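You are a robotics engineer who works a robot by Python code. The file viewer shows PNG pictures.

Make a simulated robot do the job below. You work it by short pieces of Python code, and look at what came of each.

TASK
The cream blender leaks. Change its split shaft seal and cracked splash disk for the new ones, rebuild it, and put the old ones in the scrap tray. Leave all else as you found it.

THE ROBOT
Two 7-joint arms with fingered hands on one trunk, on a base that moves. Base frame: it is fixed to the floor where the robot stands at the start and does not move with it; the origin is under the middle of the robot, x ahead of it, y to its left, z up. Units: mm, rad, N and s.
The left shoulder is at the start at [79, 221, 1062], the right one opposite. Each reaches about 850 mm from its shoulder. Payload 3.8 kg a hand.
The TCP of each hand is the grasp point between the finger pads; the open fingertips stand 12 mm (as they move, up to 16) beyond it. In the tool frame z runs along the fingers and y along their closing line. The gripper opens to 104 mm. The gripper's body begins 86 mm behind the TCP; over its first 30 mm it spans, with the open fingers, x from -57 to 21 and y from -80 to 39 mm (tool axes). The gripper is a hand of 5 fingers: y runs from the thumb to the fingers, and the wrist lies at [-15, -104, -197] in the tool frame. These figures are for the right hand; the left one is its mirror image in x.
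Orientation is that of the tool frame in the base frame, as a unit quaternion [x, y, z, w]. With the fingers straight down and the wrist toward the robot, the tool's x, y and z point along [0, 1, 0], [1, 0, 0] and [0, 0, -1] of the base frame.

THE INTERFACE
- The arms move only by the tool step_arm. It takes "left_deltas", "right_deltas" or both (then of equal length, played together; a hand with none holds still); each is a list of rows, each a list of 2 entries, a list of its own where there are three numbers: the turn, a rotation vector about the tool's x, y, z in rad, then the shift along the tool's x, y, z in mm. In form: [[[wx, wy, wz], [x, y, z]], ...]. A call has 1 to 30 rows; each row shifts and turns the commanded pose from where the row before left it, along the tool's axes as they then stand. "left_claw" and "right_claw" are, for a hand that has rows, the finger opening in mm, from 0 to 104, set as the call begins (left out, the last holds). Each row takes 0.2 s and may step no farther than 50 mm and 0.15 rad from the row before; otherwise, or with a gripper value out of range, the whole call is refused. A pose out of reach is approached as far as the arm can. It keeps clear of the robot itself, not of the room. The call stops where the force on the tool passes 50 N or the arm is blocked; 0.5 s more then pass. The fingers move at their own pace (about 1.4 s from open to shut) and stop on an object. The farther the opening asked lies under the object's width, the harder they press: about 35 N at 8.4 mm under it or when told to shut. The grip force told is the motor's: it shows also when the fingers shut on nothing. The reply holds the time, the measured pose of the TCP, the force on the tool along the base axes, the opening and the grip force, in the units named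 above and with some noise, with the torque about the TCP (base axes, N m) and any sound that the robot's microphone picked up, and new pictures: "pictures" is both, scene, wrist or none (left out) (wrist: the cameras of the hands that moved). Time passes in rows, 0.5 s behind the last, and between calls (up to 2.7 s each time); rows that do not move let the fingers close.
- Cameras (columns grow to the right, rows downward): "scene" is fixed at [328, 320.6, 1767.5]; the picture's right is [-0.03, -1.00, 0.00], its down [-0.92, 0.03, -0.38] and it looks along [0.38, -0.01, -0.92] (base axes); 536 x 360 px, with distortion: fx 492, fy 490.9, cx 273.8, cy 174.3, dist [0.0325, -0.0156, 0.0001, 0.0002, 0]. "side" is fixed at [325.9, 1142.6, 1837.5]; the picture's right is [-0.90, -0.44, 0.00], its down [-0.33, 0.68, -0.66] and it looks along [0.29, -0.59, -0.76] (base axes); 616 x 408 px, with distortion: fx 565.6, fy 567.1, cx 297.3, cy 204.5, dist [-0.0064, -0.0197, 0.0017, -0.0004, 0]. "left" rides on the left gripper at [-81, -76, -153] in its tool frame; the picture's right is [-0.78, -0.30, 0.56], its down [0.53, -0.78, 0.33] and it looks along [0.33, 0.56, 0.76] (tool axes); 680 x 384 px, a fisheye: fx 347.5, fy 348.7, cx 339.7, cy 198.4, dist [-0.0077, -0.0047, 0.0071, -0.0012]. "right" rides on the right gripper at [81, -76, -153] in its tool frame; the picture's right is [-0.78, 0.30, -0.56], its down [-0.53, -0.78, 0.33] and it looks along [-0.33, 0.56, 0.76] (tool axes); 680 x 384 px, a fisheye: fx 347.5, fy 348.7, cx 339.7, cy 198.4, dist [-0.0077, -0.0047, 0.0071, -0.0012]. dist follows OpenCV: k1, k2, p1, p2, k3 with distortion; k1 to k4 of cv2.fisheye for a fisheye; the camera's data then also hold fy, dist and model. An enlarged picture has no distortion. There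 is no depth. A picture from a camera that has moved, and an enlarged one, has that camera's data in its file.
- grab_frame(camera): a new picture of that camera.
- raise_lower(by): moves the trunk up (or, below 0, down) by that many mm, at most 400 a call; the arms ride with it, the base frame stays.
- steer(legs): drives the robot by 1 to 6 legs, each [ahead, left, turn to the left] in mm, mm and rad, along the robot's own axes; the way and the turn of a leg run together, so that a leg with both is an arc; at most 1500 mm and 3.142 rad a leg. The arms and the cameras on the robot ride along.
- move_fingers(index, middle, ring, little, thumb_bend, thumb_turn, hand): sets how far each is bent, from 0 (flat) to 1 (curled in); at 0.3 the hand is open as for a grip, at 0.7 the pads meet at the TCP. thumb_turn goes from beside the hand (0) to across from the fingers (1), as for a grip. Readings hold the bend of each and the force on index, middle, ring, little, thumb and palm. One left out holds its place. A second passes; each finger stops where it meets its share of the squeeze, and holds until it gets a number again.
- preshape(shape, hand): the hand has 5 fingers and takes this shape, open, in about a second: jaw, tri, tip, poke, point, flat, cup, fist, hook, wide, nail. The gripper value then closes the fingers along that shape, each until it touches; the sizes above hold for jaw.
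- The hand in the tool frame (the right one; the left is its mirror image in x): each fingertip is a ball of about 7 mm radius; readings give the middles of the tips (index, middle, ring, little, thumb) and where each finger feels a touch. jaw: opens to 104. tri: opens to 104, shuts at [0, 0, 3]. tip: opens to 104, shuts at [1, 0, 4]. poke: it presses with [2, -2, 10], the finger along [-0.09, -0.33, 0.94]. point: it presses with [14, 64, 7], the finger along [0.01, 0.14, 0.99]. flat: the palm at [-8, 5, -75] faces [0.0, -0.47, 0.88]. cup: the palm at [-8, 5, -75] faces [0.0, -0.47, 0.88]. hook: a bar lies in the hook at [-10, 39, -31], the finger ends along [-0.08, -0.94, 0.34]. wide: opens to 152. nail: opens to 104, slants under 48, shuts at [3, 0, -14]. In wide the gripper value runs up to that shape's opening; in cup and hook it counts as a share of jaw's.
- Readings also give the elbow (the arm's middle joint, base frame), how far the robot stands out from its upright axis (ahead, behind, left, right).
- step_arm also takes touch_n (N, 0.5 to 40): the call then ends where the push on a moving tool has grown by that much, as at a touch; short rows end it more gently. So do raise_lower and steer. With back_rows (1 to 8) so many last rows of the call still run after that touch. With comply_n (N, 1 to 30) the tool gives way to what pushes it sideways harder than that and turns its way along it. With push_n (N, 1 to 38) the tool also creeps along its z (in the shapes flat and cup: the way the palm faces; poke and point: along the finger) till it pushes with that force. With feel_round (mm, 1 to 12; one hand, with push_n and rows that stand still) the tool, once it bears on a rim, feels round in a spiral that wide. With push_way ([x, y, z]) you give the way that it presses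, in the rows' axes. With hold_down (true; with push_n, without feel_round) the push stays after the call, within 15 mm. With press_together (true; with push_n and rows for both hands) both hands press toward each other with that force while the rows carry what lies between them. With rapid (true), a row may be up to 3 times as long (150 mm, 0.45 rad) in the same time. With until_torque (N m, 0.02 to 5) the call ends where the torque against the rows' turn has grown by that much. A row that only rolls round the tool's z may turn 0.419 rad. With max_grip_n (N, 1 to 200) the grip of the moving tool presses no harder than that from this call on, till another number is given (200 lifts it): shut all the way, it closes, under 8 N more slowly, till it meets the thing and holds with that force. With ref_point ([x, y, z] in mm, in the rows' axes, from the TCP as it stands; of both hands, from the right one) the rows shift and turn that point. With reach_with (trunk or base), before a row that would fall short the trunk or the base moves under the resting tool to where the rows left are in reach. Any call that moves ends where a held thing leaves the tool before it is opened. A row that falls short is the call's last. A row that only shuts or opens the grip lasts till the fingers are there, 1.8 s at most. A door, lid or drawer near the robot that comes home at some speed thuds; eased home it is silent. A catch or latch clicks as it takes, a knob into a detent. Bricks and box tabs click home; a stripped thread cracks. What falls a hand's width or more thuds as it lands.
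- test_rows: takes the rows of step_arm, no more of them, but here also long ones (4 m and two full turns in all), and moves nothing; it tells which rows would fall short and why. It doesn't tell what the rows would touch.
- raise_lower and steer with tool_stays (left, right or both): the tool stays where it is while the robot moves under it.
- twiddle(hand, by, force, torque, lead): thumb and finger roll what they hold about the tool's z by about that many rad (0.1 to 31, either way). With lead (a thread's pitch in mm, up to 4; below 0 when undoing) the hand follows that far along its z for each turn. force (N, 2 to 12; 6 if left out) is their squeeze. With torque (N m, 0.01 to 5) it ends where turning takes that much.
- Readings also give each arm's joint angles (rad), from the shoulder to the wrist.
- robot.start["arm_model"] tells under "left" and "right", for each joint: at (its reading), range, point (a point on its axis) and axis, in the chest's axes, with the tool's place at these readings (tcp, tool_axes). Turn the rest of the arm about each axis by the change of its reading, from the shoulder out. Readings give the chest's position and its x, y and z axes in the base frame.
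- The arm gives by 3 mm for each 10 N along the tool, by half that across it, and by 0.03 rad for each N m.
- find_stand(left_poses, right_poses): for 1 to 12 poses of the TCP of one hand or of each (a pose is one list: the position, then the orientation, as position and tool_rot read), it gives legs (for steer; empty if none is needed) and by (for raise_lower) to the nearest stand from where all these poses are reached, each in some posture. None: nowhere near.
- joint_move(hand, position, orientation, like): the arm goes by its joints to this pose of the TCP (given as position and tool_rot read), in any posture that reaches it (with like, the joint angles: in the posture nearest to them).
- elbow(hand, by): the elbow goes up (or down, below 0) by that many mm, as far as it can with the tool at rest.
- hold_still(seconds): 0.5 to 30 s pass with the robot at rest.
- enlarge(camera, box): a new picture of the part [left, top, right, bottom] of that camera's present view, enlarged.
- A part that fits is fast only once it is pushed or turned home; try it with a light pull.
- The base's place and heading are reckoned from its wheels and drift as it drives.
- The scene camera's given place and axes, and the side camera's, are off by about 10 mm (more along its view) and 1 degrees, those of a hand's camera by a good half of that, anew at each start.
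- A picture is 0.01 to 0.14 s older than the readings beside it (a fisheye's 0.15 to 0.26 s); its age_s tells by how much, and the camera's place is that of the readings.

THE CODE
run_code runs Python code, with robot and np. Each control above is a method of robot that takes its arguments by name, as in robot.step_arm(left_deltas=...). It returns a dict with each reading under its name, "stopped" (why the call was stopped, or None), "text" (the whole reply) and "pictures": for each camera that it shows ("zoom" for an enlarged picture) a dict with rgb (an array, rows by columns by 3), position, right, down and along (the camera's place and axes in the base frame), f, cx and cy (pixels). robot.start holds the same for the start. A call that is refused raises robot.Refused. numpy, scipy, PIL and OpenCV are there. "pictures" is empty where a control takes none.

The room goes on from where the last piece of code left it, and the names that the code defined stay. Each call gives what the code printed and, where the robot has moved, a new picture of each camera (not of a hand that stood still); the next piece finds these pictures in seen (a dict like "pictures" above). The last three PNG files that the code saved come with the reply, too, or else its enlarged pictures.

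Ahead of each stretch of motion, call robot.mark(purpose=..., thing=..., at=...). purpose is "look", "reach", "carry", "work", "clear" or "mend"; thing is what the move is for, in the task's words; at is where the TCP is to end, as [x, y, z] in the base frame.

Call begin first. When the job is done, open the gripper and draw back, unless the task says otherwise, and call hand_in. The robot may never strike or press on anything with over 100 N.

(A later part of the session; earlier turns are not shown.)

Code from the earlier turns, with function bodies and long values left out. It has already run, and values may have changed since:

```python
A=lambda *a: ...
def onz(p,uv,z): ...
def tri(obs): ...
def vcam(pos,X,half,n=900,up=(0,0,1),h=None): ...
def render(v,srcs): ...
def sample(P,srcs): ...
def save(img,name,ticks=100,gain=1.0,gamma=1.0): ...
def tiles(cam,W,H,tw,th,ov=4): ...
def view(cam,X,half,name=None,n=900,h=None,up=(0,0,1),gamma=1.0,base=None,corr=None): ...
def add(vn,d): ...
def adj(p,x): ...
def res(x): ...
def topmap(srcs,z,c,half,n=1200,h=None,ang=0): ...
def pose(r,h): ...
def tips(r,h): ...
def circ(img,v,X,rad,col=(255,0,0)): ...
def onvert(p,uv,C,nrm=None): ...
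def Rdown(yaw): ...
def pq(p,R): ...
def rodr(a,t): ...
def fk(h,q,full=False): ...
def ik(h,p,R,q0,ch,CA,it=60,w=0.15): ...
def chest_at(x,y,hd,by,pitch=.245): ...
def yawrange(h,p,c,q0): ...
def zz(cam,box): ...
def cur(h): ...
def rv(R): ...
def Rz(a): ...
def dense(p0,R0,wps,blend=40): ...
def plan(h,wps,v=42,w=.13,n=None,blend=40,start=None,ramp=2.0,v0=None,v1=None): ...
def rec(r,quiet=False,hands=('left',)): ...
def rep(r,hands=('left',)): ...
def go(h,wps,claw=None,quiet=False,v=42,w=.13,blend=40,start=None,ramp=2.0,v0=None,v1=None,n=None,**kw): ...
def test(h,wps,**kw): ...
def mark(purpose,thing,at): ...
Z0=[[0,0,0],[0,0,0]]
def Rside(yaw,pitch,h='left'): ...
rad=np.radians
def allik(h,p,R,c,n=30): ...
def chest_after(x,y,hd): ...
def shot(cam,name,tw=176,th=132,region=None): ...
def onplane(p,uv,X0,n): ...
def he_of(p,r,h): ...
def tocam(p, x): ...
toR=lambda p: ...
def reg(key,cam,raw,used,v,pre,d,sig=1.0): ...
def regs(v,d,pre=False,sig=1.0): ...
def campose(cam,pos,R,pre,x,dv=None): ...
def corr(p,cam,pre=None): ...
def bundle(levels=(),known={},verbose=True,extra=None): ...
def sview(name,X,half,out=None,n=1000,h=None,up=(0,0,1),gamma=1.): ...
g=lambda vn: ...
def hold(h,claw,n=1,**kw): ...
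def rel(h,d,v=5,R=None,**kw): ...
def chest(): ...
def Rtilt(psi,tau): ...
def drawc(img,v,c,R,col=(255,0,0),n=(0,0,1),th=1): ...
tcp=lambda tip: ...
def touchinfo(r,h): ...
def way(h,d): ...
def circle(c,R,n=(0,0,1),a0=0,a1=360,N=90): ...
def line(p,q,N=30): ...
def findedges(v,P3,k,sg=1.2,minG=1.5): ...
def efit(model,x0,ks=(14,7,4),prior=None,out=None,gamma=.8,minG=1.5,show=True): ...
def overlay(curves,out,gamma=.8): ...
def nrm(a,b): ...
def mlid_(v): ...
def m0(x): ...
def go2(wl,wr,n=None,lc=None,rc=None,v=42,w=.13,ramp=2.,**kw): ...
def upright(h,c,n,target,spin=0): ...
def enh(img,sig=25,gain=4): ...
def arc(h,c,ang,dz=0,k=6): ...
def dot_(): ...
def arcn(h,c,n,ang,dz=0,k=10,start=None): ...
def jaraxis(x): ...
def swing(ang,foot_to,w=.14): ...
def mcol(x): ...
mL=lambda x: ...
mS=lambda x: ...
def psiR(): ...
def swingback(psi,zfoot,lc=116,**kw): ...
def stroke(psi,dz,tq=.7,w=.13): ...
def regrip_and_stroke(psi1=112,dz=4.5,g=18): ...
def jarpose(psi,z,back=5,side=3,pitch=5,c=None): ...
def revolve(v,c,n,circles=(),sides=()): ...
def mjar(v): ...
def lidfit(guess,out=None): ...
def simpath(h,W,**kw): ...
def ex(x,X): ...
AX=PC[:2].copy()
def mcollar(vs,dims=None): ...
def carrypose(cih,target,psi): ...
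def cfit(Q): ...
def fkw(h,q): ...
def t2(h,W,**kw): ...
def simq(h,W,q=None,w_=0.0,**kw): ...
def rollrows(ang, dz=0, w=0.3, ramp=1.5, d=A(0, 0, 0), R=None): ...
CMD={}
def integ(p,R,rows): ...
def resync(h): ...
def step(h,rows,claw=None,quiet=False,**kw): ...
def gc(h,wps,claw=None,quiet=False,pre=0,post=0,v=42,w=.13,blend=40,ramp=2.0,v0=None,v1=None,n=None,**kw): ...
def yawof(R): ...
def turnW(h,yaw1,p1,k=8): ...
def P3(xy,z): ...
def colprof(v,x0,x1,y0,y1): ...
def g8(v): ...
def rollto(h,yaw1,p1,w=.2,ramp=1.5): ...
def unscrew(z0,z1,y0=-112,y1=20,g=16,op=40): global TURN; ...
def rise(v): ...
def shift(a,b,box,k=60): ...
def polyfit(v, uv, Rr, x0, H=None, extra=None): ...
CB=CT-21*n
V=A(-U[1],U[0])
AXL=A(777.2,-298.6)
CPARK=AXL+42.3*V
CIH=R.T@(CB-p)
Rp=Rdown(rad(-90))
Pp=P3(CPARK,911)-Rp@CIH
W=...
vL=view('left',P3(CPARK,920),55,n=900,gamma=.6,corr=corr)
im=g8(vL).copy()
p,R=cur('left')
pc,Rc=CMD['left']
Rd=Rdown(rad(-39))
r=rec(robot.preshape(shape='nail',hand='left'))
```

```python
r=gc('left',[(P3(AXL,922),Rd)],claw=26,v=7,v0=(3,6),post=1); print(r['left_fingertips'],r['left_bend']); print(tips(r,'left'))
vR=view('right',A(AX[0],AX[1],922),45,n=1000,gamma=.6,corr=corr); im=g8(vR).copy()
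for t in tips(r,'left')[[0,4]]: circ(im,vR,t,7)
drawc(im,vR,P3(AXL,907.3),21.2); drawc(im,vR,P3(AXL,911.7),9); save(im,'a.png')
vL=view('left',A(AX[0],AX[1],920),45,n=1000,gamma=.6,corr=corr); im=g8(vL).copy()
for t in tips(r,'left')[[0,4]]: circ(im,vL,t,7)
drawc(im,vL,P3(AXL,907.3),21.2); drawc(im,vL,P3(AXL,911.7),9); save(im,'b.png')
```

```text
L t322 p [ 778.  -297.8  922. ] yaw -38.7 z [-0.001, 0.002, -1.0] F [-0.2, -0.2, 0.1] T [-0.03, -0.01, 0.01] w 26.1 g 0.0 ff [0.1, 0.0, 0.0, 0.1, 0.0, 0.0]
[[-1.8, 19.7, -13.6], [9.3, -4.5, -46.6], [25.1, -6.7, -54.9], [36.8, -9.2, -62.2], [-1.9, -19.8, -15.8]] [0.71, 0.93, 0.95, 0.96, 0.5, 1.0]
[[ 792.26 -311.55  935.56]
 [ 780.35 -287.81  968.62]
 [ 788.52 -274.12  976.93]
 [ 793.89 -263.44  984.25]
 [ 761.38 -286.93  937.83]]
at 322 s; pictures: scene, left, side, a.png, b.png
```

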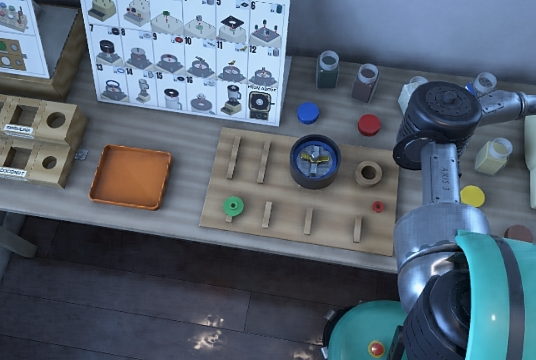

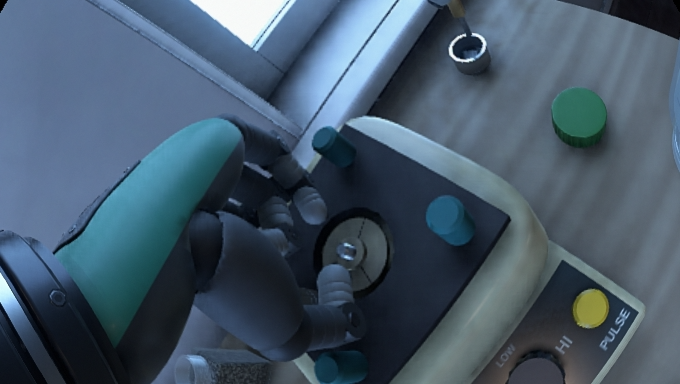

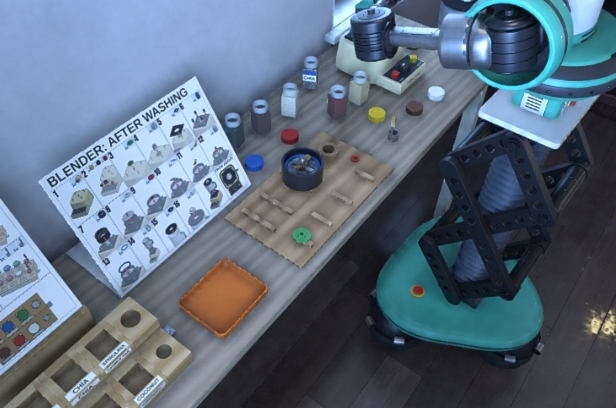

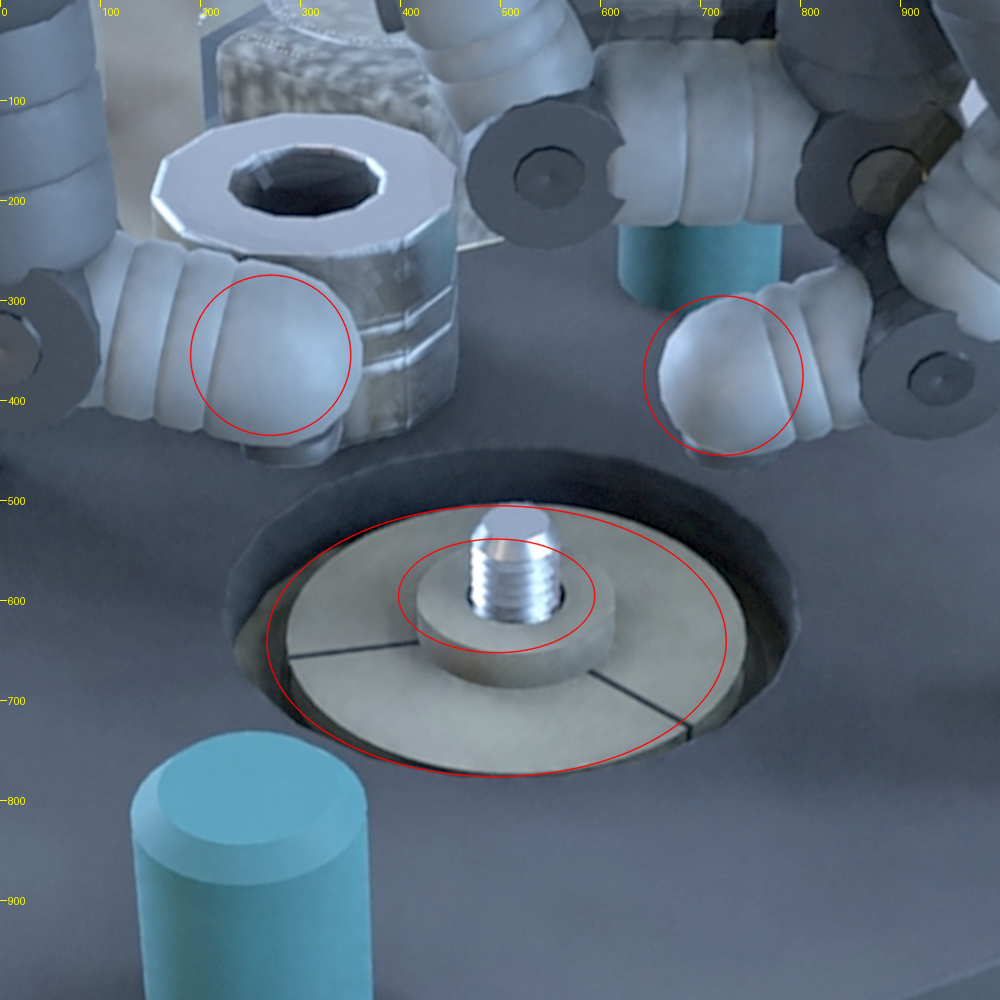

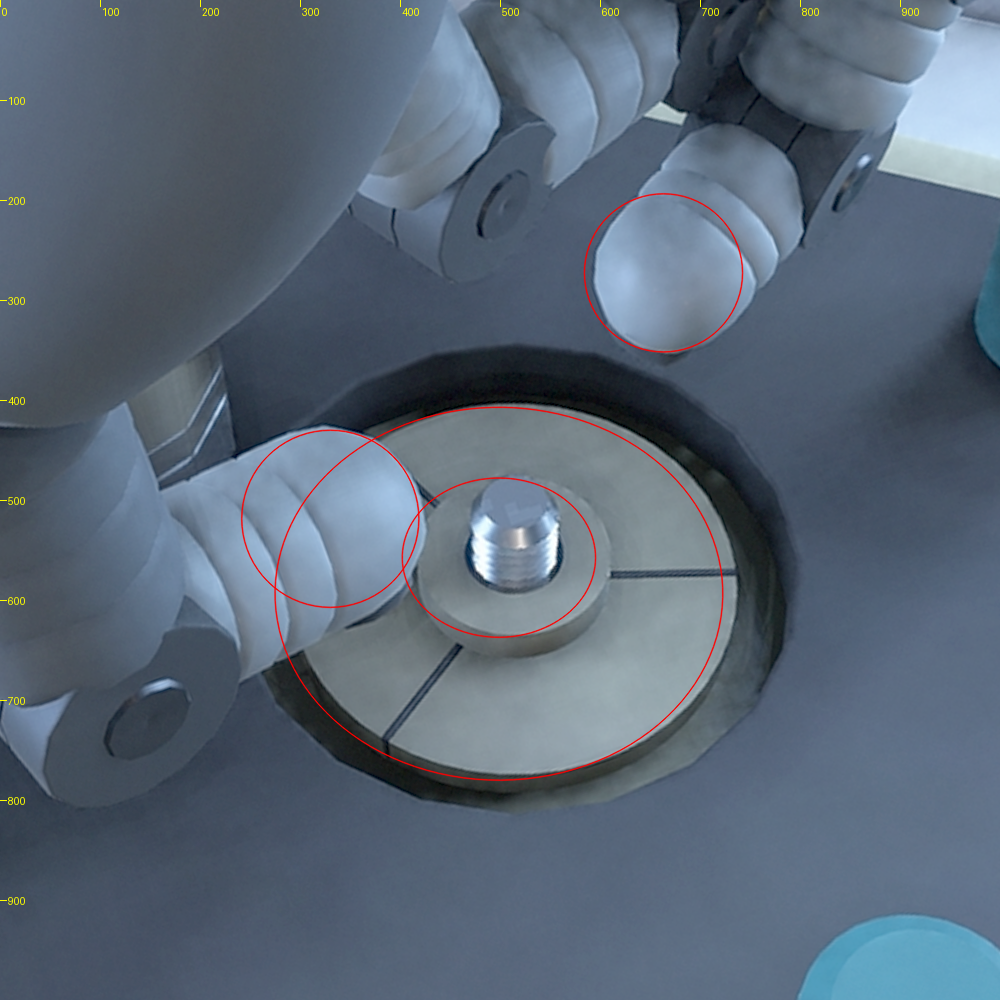

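```python
pc,Rc=CMD['left']; p,R=cur('left'); print(pc)
pc2=pc+A(1.1,.3,0)
r=gc('left',[(P3(pc2,908),None,2),(P3(pc2,897),None)],v=4,v1=(1.6,11),ramp=1,touch_n=2.5); touchinfo(r,'left')
vR=view('right',A(AX[0],AX[1],915),45,'a.png',n=1100,h=800,gamma=.6,corr=corr)
vL=view('left',A(AX[0],AX[1],915),45,'b.png',n=1000,gamma=.6,corr=corr)
```

```text
[ 777.2 -298.6  922. ]
L t324 p [ 778.5 -297.6  904.5] yaw -38.7 z [0.0, 0.0, -1.0] F [0.9, -0.3, 1.9] T [-0.02, 0.03, 0.02] w 26.1 g 0.0 ff [0.8, 0.1, 0.0, 0.1, 1.0, 0.1]
   stopped: stopped in row 10 (left hand): the force on the tool changed by as much as was asked; the commanded pose now lies on the row's line, as far along as the tool got []
   finger 0 tip [ 792.75 -311.33  918.1 ] contact [ 796.83 -315.5   913.3 ] dir [ 0.54 -0.55 -0.63]
   finger 4 tip [ 760.86 -285.39  919.9 ] contact [ 756.82 -282.27  913.2 ] dir [-0.48  0.37 -0.8 ]
at 324 s; pictures: scene, left, side, a.png, b.png
```

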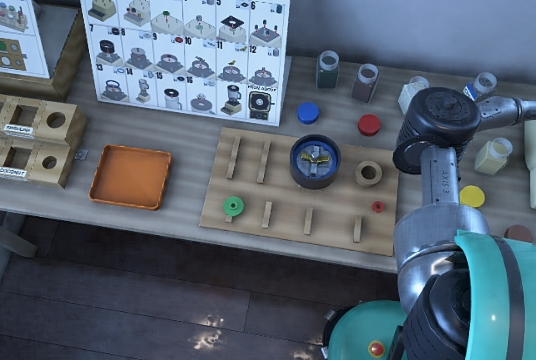

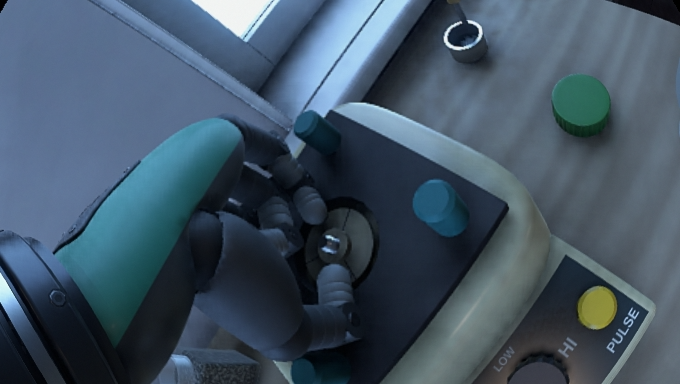

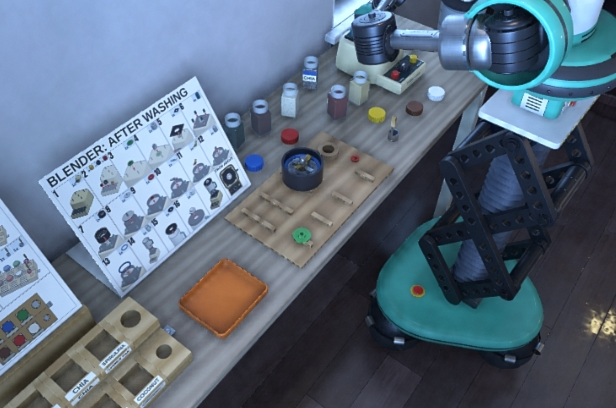

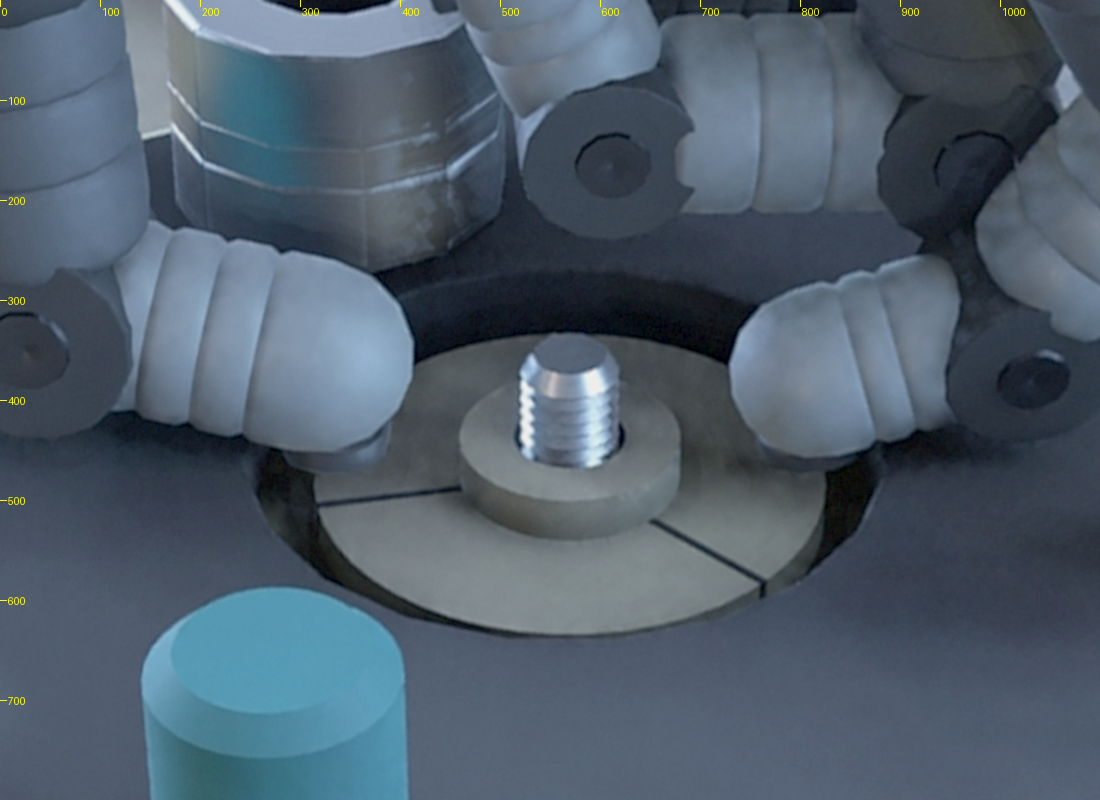

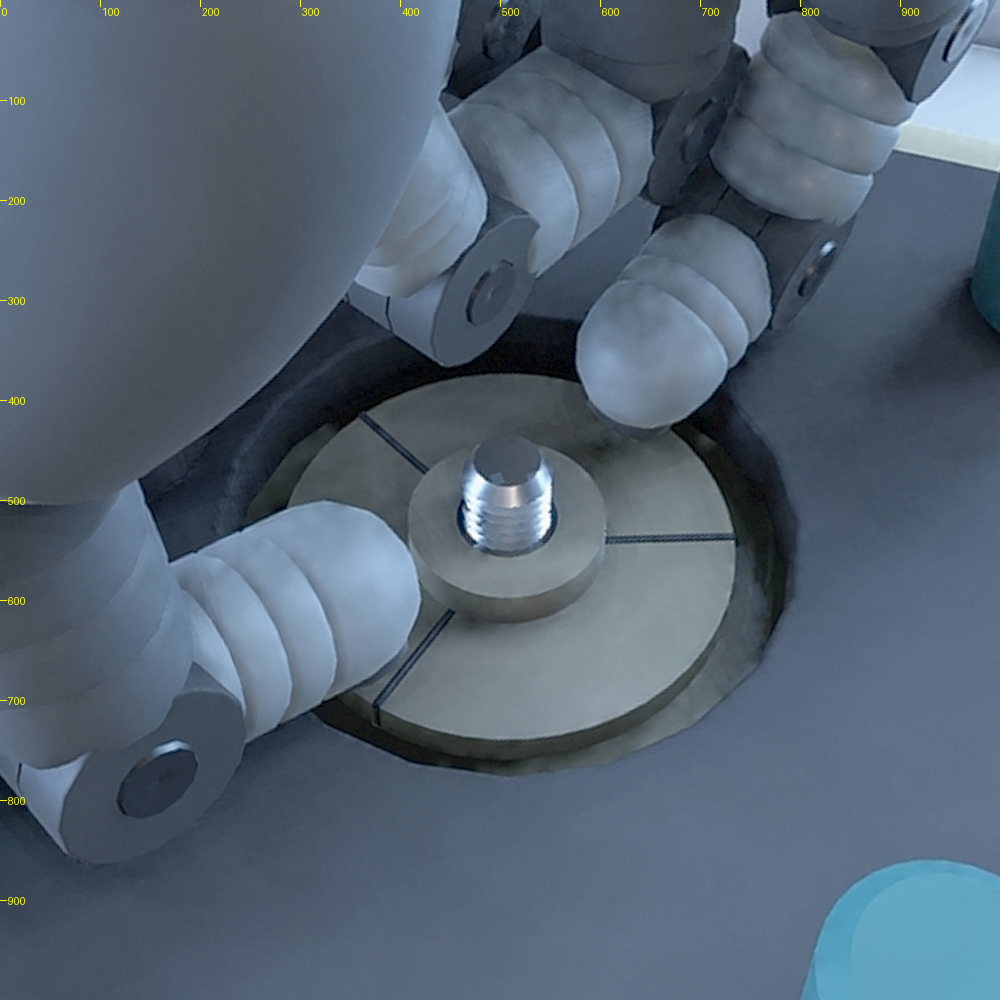

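```python
r=step('left',[Z0]*5,claw=19,push_n=4); touchinfo(r,'left')
r=step('left',[Z0]*3,claw=0,push_n=4,max_grip_n=5); touchinfo(r,'left')
vR=view('right',A(AX[0],AX[1],915),35,'a.png',n=1100,h=800,gamma=.6,corr=corr)
vL=view('left',A(AX[0],AX[1],915),35,'b.png',n=900,gamma=.6,corr=corr)
```

```text
L t325 p [ 779.2 -296.6  903.4] yaw -38.7 z [-0.001, 0.002, -1.0] F [-0.2, -0.4, 0.5] T [0.02, 0.05, -0.03] w 15.6 g 8.8 ff [3.8, 0.0, 0.0, 0.0, 3.8, 0.0]
   stopped: stopped in row 1 (left hand): the held thing left the tool; the commanded pose is now the measured one []
   finger 0 tip [ 788.4  -307.71  918.47] contact [ 786.54 -301.86  912.68] dir [-0.22  0.69 -0.69]
   finger 4 tip [ 766.29 -290.37  919.42] contact [ 772.79 -291.34  911.22] dir [ 0.62 -0.09 -0.78]
L t327 p [ 779.3 -297.7  903.2] yaw -38.8 z [0.001, -0.002, -1.0] F [-0.8, 1.2, 4.3] T [-0.04, -0.06, 0.06] w 13.8 g 5.2 ff [6.3, 0.0, 0.1, 0.0, 3.8, 0.1]
   finger 0 tip [ 787.41 -308.32  916.93] contact [ 785.68 -304.11  911.82] dir [-0.25  0.62 -0.75]
   finger 4 tip [ 765.95 -291.44  918.38] contact [ 772.09 -292.92  910.89] dir [ 0.63 -0.15 -0.76]
at 327 s; pictures: scene, left, side, a.png, b.png
```

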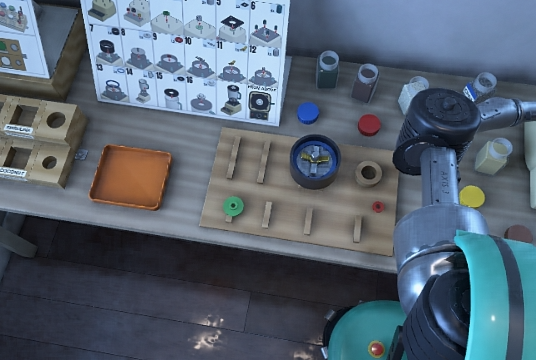

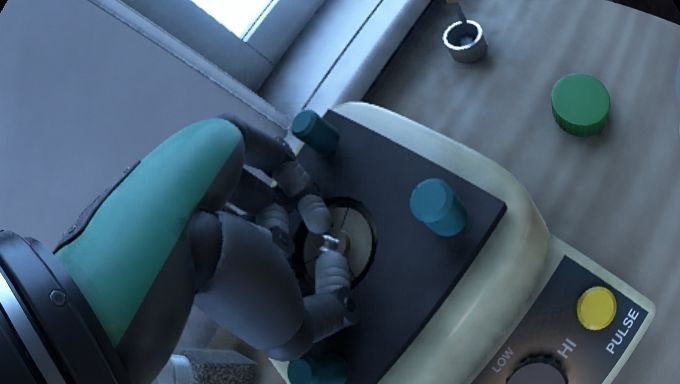

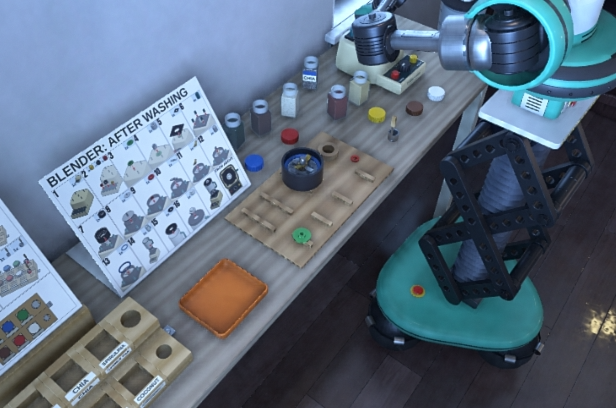

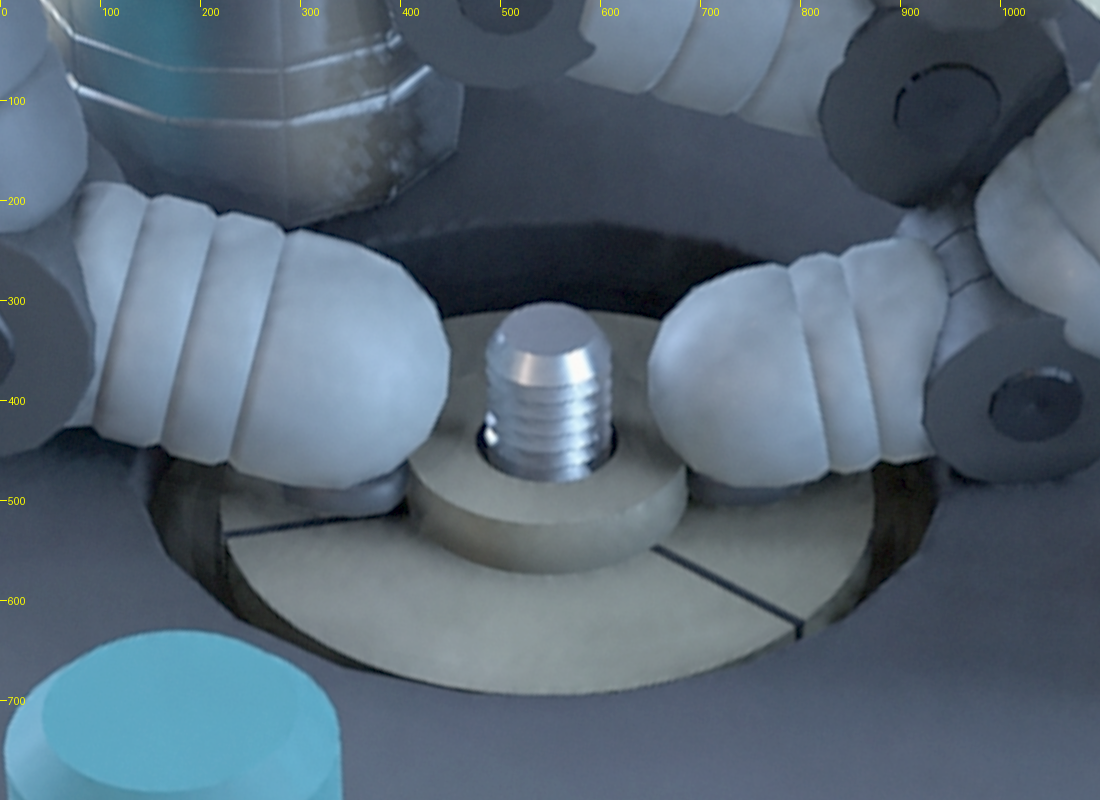

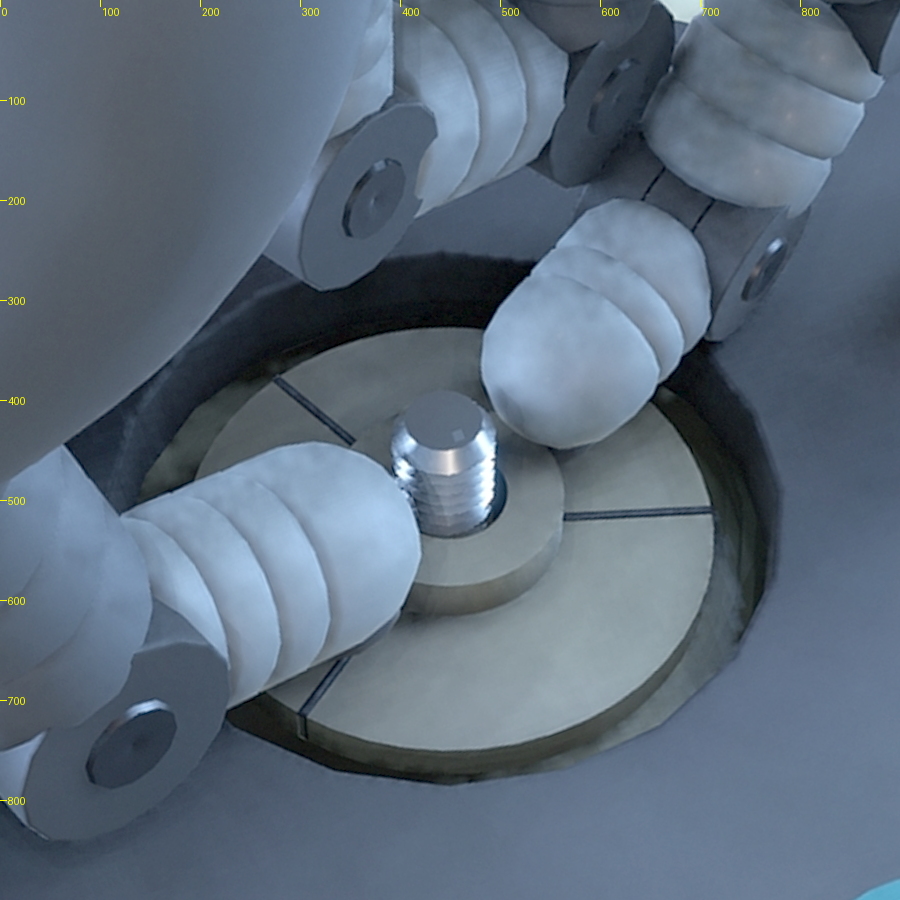

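```python
pc,Rc=CMD['left']; mark('carry','cracked splash disk',pc+A(0,0,30))
r=step('left',[[[0,0,0],[0,0,-d]] for d in (2,4,6,8,7,3)]); touchinfo(r,'left')
vR=view('right',A(AX[0],AX[1],930),45,'a.png',n=1100,h=900,gamma=.6,corr=corr)
```

```text
L t328 p [ 777.9 -296.4  931.4] yaw -38.8 z [-0.001, 0.002, -1.0] F [-0.2, -0.8, 0.0] T [-0.01, 0.03, 0.0] w 13.6 g 4.7 ff [3.1, 0.0, 0.1, 0.1, 2.9, 0.1]
   finger 0 tip [ 786.64 -308.71  945.97] contact [ 783.5  -302.07  940.08] dir [-0.33  0.71 -0.63]
   finger 4 tip [ 764.58 -290.19  946.62] contact [ 771.52 -291.91  939.11] dir [ 0.67 -0.17 -0.72]
at 328 s; pictures: scene, left, side, a.png
```

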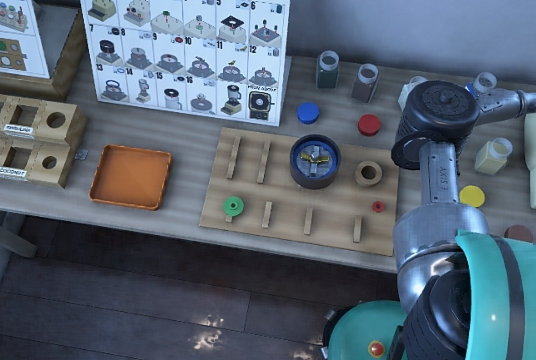

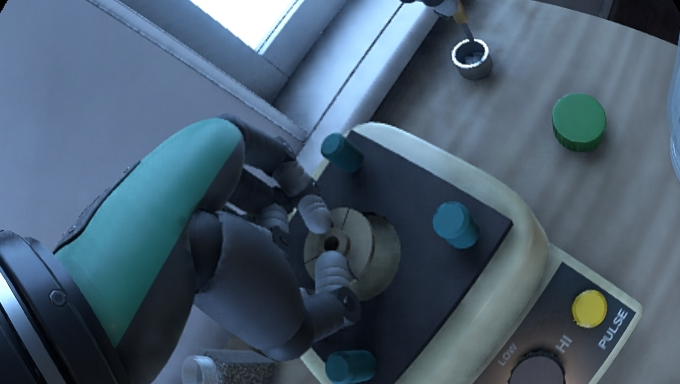

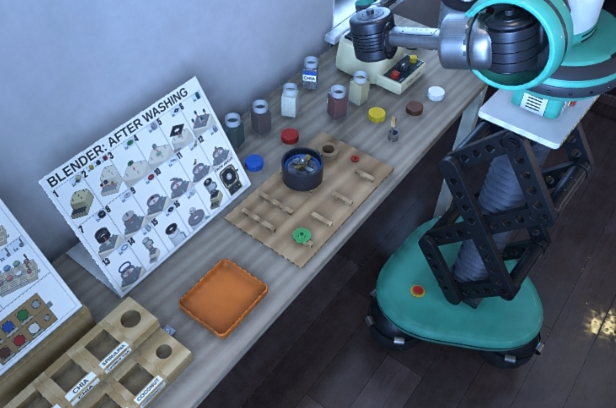

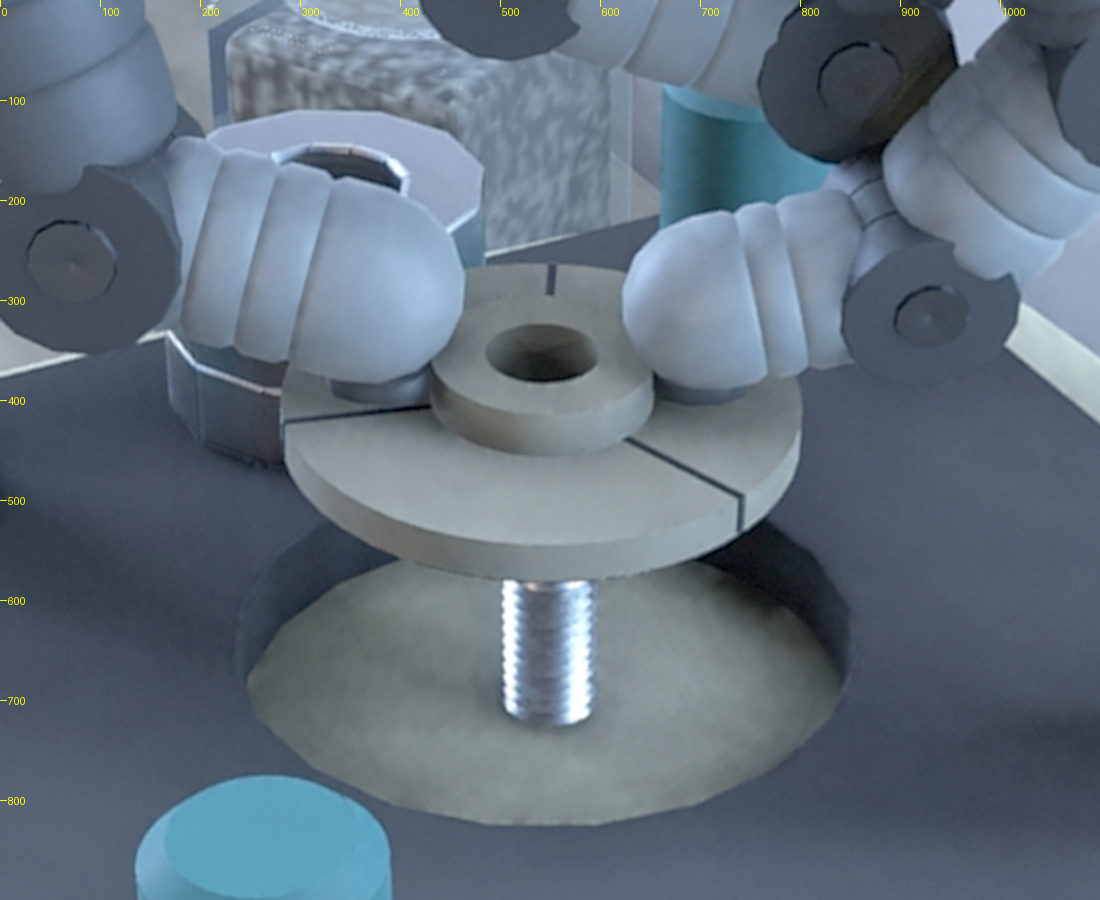

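```python
p,R=cur('left'); DIH=R.T@(A(777.0,-298.3,932.3)-p); print(DIH)
ODISK=A(706,387); Rb=Rdown(rad(-8)); pc,Rc=CMD['left']
Ph=P3(ODISK,804.5+20)-Rb@DIH
W=[(pc+A(0,3,45),None,25),(A(735,150,965),Rdown(rad(-20)),100),(Ph+A(0,-8,85),Rb,55),(Ph,Rb)]
tt=t2('left',W,v=45,w=.14); print(tt)
if 'every' in tt[1]:
    mark('carry','cracked splash disk',Ph-A(0,0,20))
    r=gc('left',W,v=44,w=.14,ramp=3,v1=(12,15)); print(r['left_joint angles']); touchinfo(r,'left')
    vL=view('left',A(690,400,815),75,n=1100,gamma=.7,corr=corr); im=g8(vL).copy()
    drawc(im,vL,A(662.1,415.3,819),21); drawc(im,vL,A(662.1,415.3,823.4),9); drawc(im,vL,P3(ODISK,804.5),21); save(im,'a.png')
    vD=view('side',A(690,400,815),75,'b.png',n=900,gamma=.7,corr=corr)
```

```text
[-2.04  0.49 -0.9 ]
(20, 'every row is in reach')
L t334 p [703.8 391.5 826.6] yaw -7.9 z [-0.005, 0.006, -1.0] F [-0.5, 1.0, 0.1] T [0.0, -0.01, 0.02] w 13.3 g 5.3 ff [2.7, 0.0, 0.0, 0.0, 2.6, 0.1]
[1.244, 1.868, -2.049, 1.827, 0.918, -0.122, 0.597]
   finger 0 tip [716.62 385.72 841.1 ] contact [711.16 388.93 834.45] dir [-0.59  0.35 -0.72]
   finger 4 tip [689.24 389.9  841.87] contact [695.72 391.16 834.34] dir [ 0.65  0.13 -0.75]
at 334 s; pictures: scene, left, side, a.png, b.png
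```

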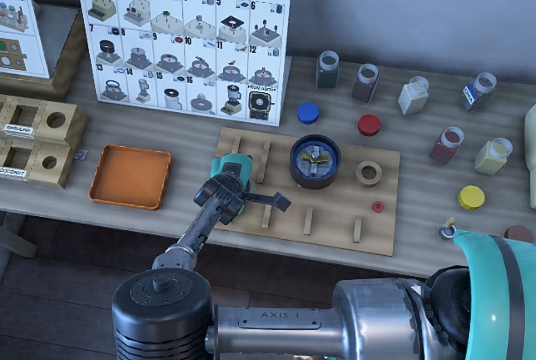

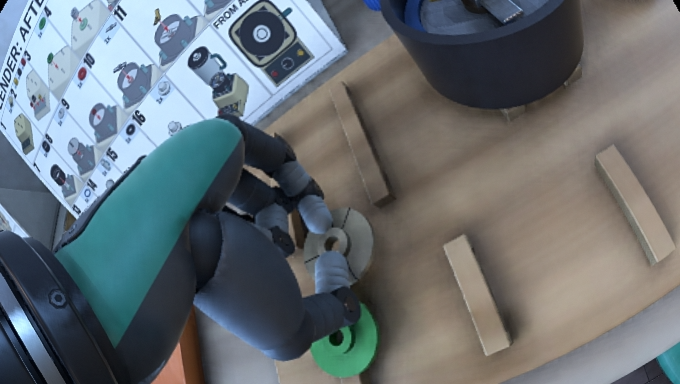

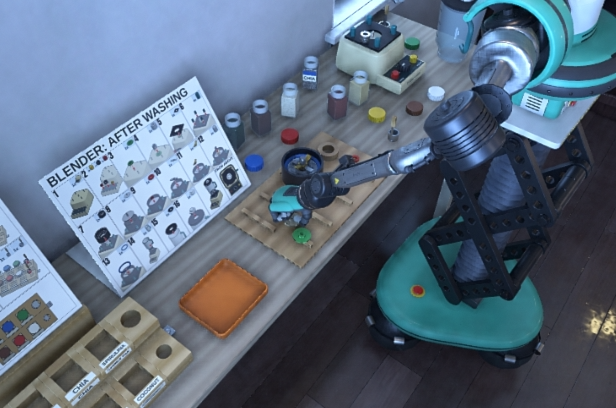

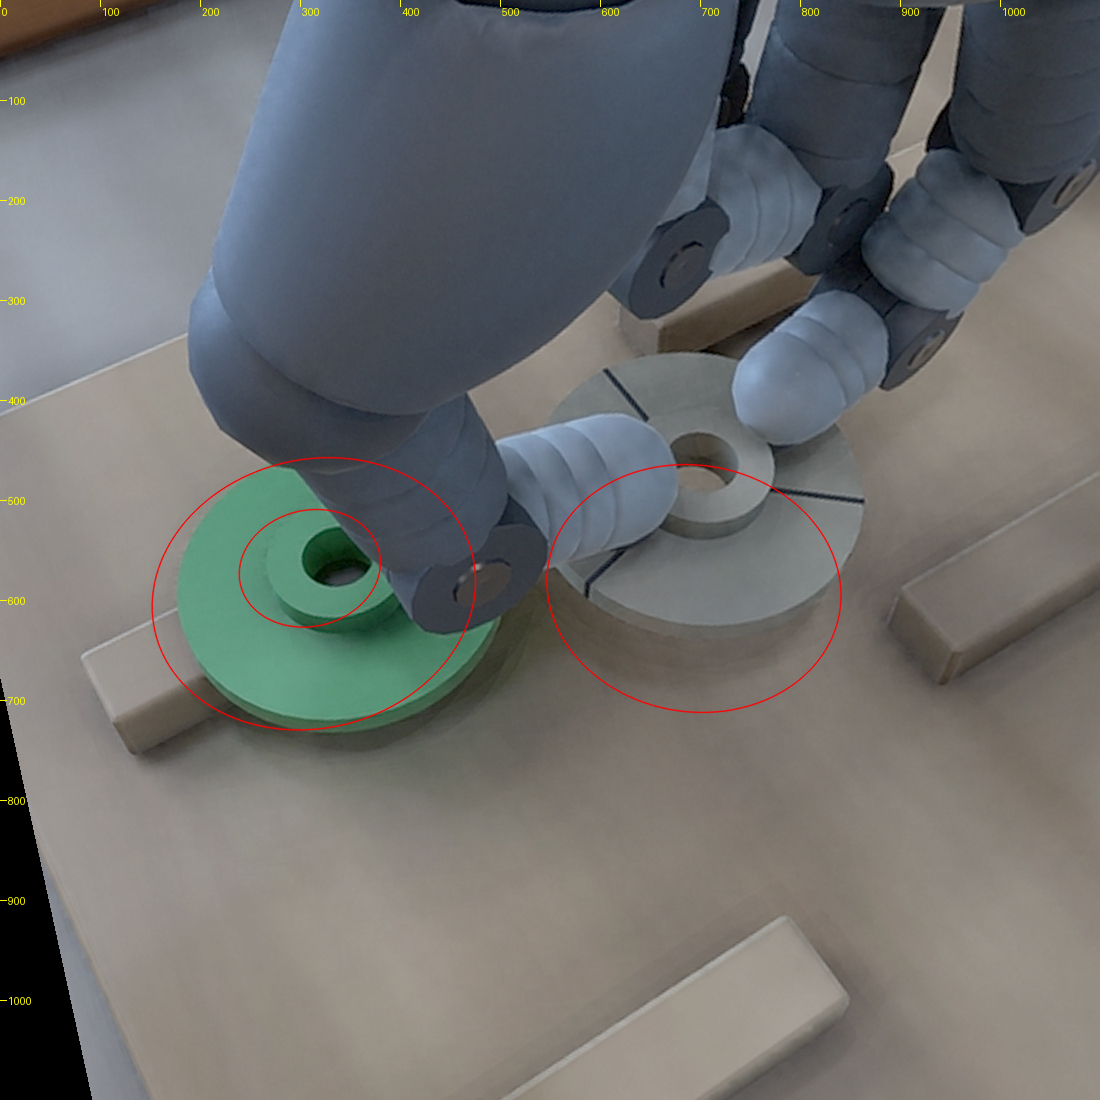

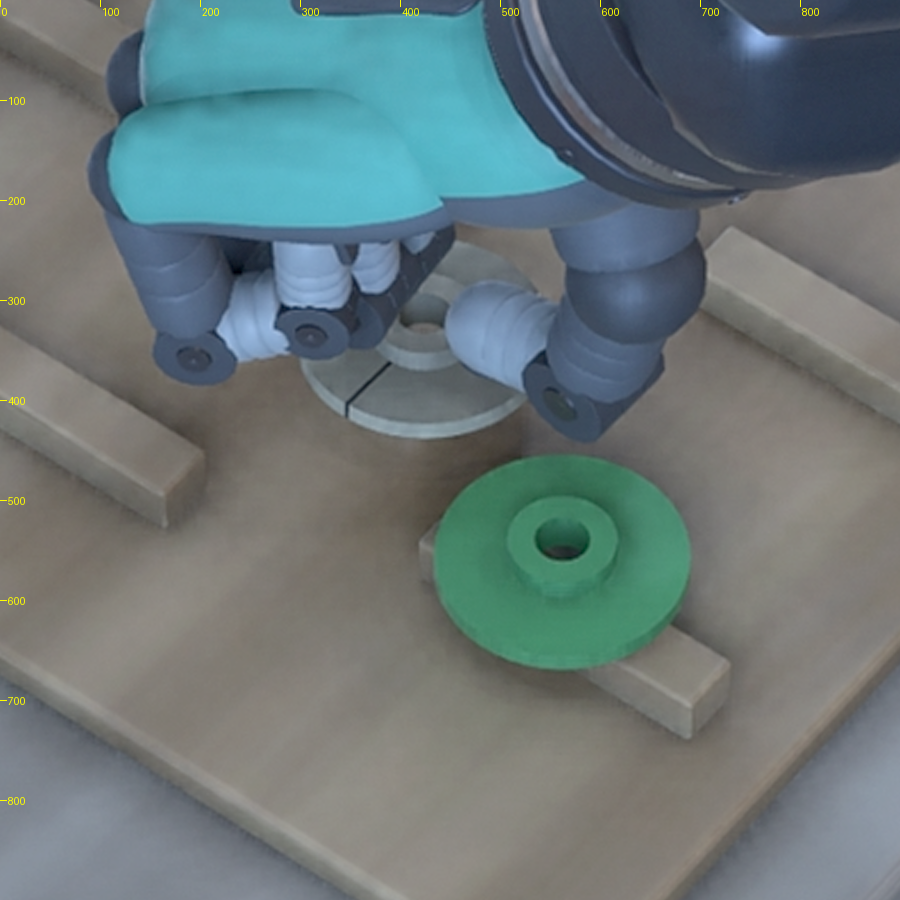

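```python
def mdisk(vs,H=4.4,R=21.1,r=9.05,arcs=None):
    def m(x):
        out=[]
        for v,(a0,a1) in zip(vs,arcs):
            out+=[(v,circle(x[:3],R,a0=a0,a1=a1,N=40)),(v,circle(x[:3]+A(0,0,H),4.6,a0=a0,a1=a1,N=20))]
        return out
    return m
x=efit(mdisk([vL],arcs=[(150,300)]),[666,414,819],ks=(12,6,3),prior=[100,100,.3],out='a.png')
x2=efit(mdisk([vL],arcs=[(150,300)]),x,ks=(4,3),prior=[100,100,30])
print(onz(vL,A([(902,586),(945,652),(785,917),(849,1000),(82,657),(117,722)]),815.3))
print(onz(vL,A([(943,683),(135,755)]),804.5))
print(tri([(vL,(337,558)),(vD,(562,538))]))
```

```text
fit [665.24 413.27 820.42] n 63 med 0.19 inl 0.97
fit [665.23 413.24 820.48] n 63 med 0.19 inl 0.98
[[719.89 363.03 815.3 ]
 [715.89 352.83 815.3 ]
 [674.18 344.   815.3 ]
 [672.14 332.79 815.3 ]
 [634.54 429.54 815.3 ]
 [632.51 418.53 815.3 ]]
[[718.57 352.06 804.5 ]
 [632.58 419.31 804.5 ]]
(array([663.96, 413.86, 822.86]), array([1.57, 1.57]))
at 334 s; pictures: a.png
```

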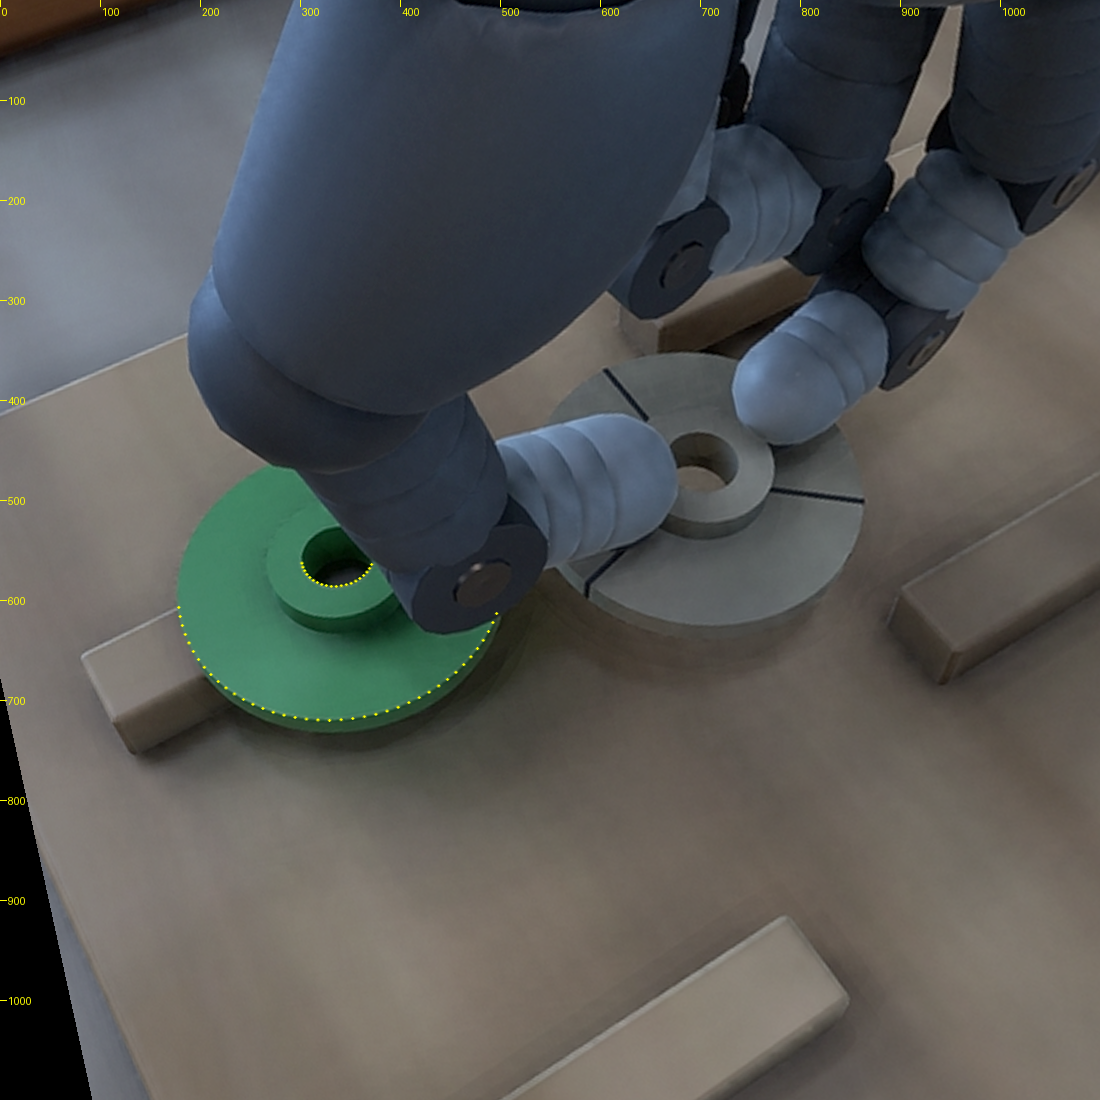

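```python
NDISK=A(665.2,413.3,820.4); ODISK=A(708,387.5)
p,R=cur('left'); pc,Rc=CMD['left']; off=pc-p; print(off)
Rb=Rdown(rad(18)); Pd=P3(ODISK,806)-Rb@DIH+off
mark('carry','cracked splash disk',Pd)
r=gc('left',[(Pd+A(0,0,14),Rb,4),(Pd+A(0,0,5),None)],v=5,w=.1)
p,R=cur('left'); print(p+R@DIH)
r=gc('left',[(Pd+A(0,0,-6),None)],v=1.5,ramp=1,touch_n=2); touchinfo(r,'left')
vD=view('side',A(690,400,815),75,'b.png',n=900,gamma=.7,corr=corr)
vL=view('left',A(690,400,815),75,'a.png',n=900,gamma=.7,corr=corr)
```

```text
[ 2.   -2.41 -3.  ]
L t336 p [708.3 388.4 810.2] yaw 18.0 z [-0.001, 0.008, -1.0] F [-0.7, 0.6, -0.4] T [0.0, 0.02, -0.01] w 12.3 g 4.8 ff [3.6, 0.0, 0.1, 0.0, 3.4, 0.1]
[709.4  386.6  811.09]
L t338 p [706.2 388.7 806.5] yaw 18.0 z [-0.001, 0.008, -1.0] F [0.9, 1.2, -0.4] T [-0.02, 0.0, -0.01] w 13.0 g 3.6 ff [2.5, 0.0, 0.0, 0.0, 2.2, 0.0]
   stopped: stopped in row 6 (left hand): the force on the tool changed by as much as was asked; the commanded pose now lies on the row's line, as far along as the tool got []
   finger 0 tip [719.2  390.06 820.39] contact [714.38 389.38 815.4 ] dir [-0.69 -0.1  -0.72]
   finger 4 tip [693.43 382.32 821.46] contact [699.19 384.67 814.58] dir [ 0.62  0.25 -0.74]
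at 338 s; pictures: scene, left, side, b.png, a.png
```

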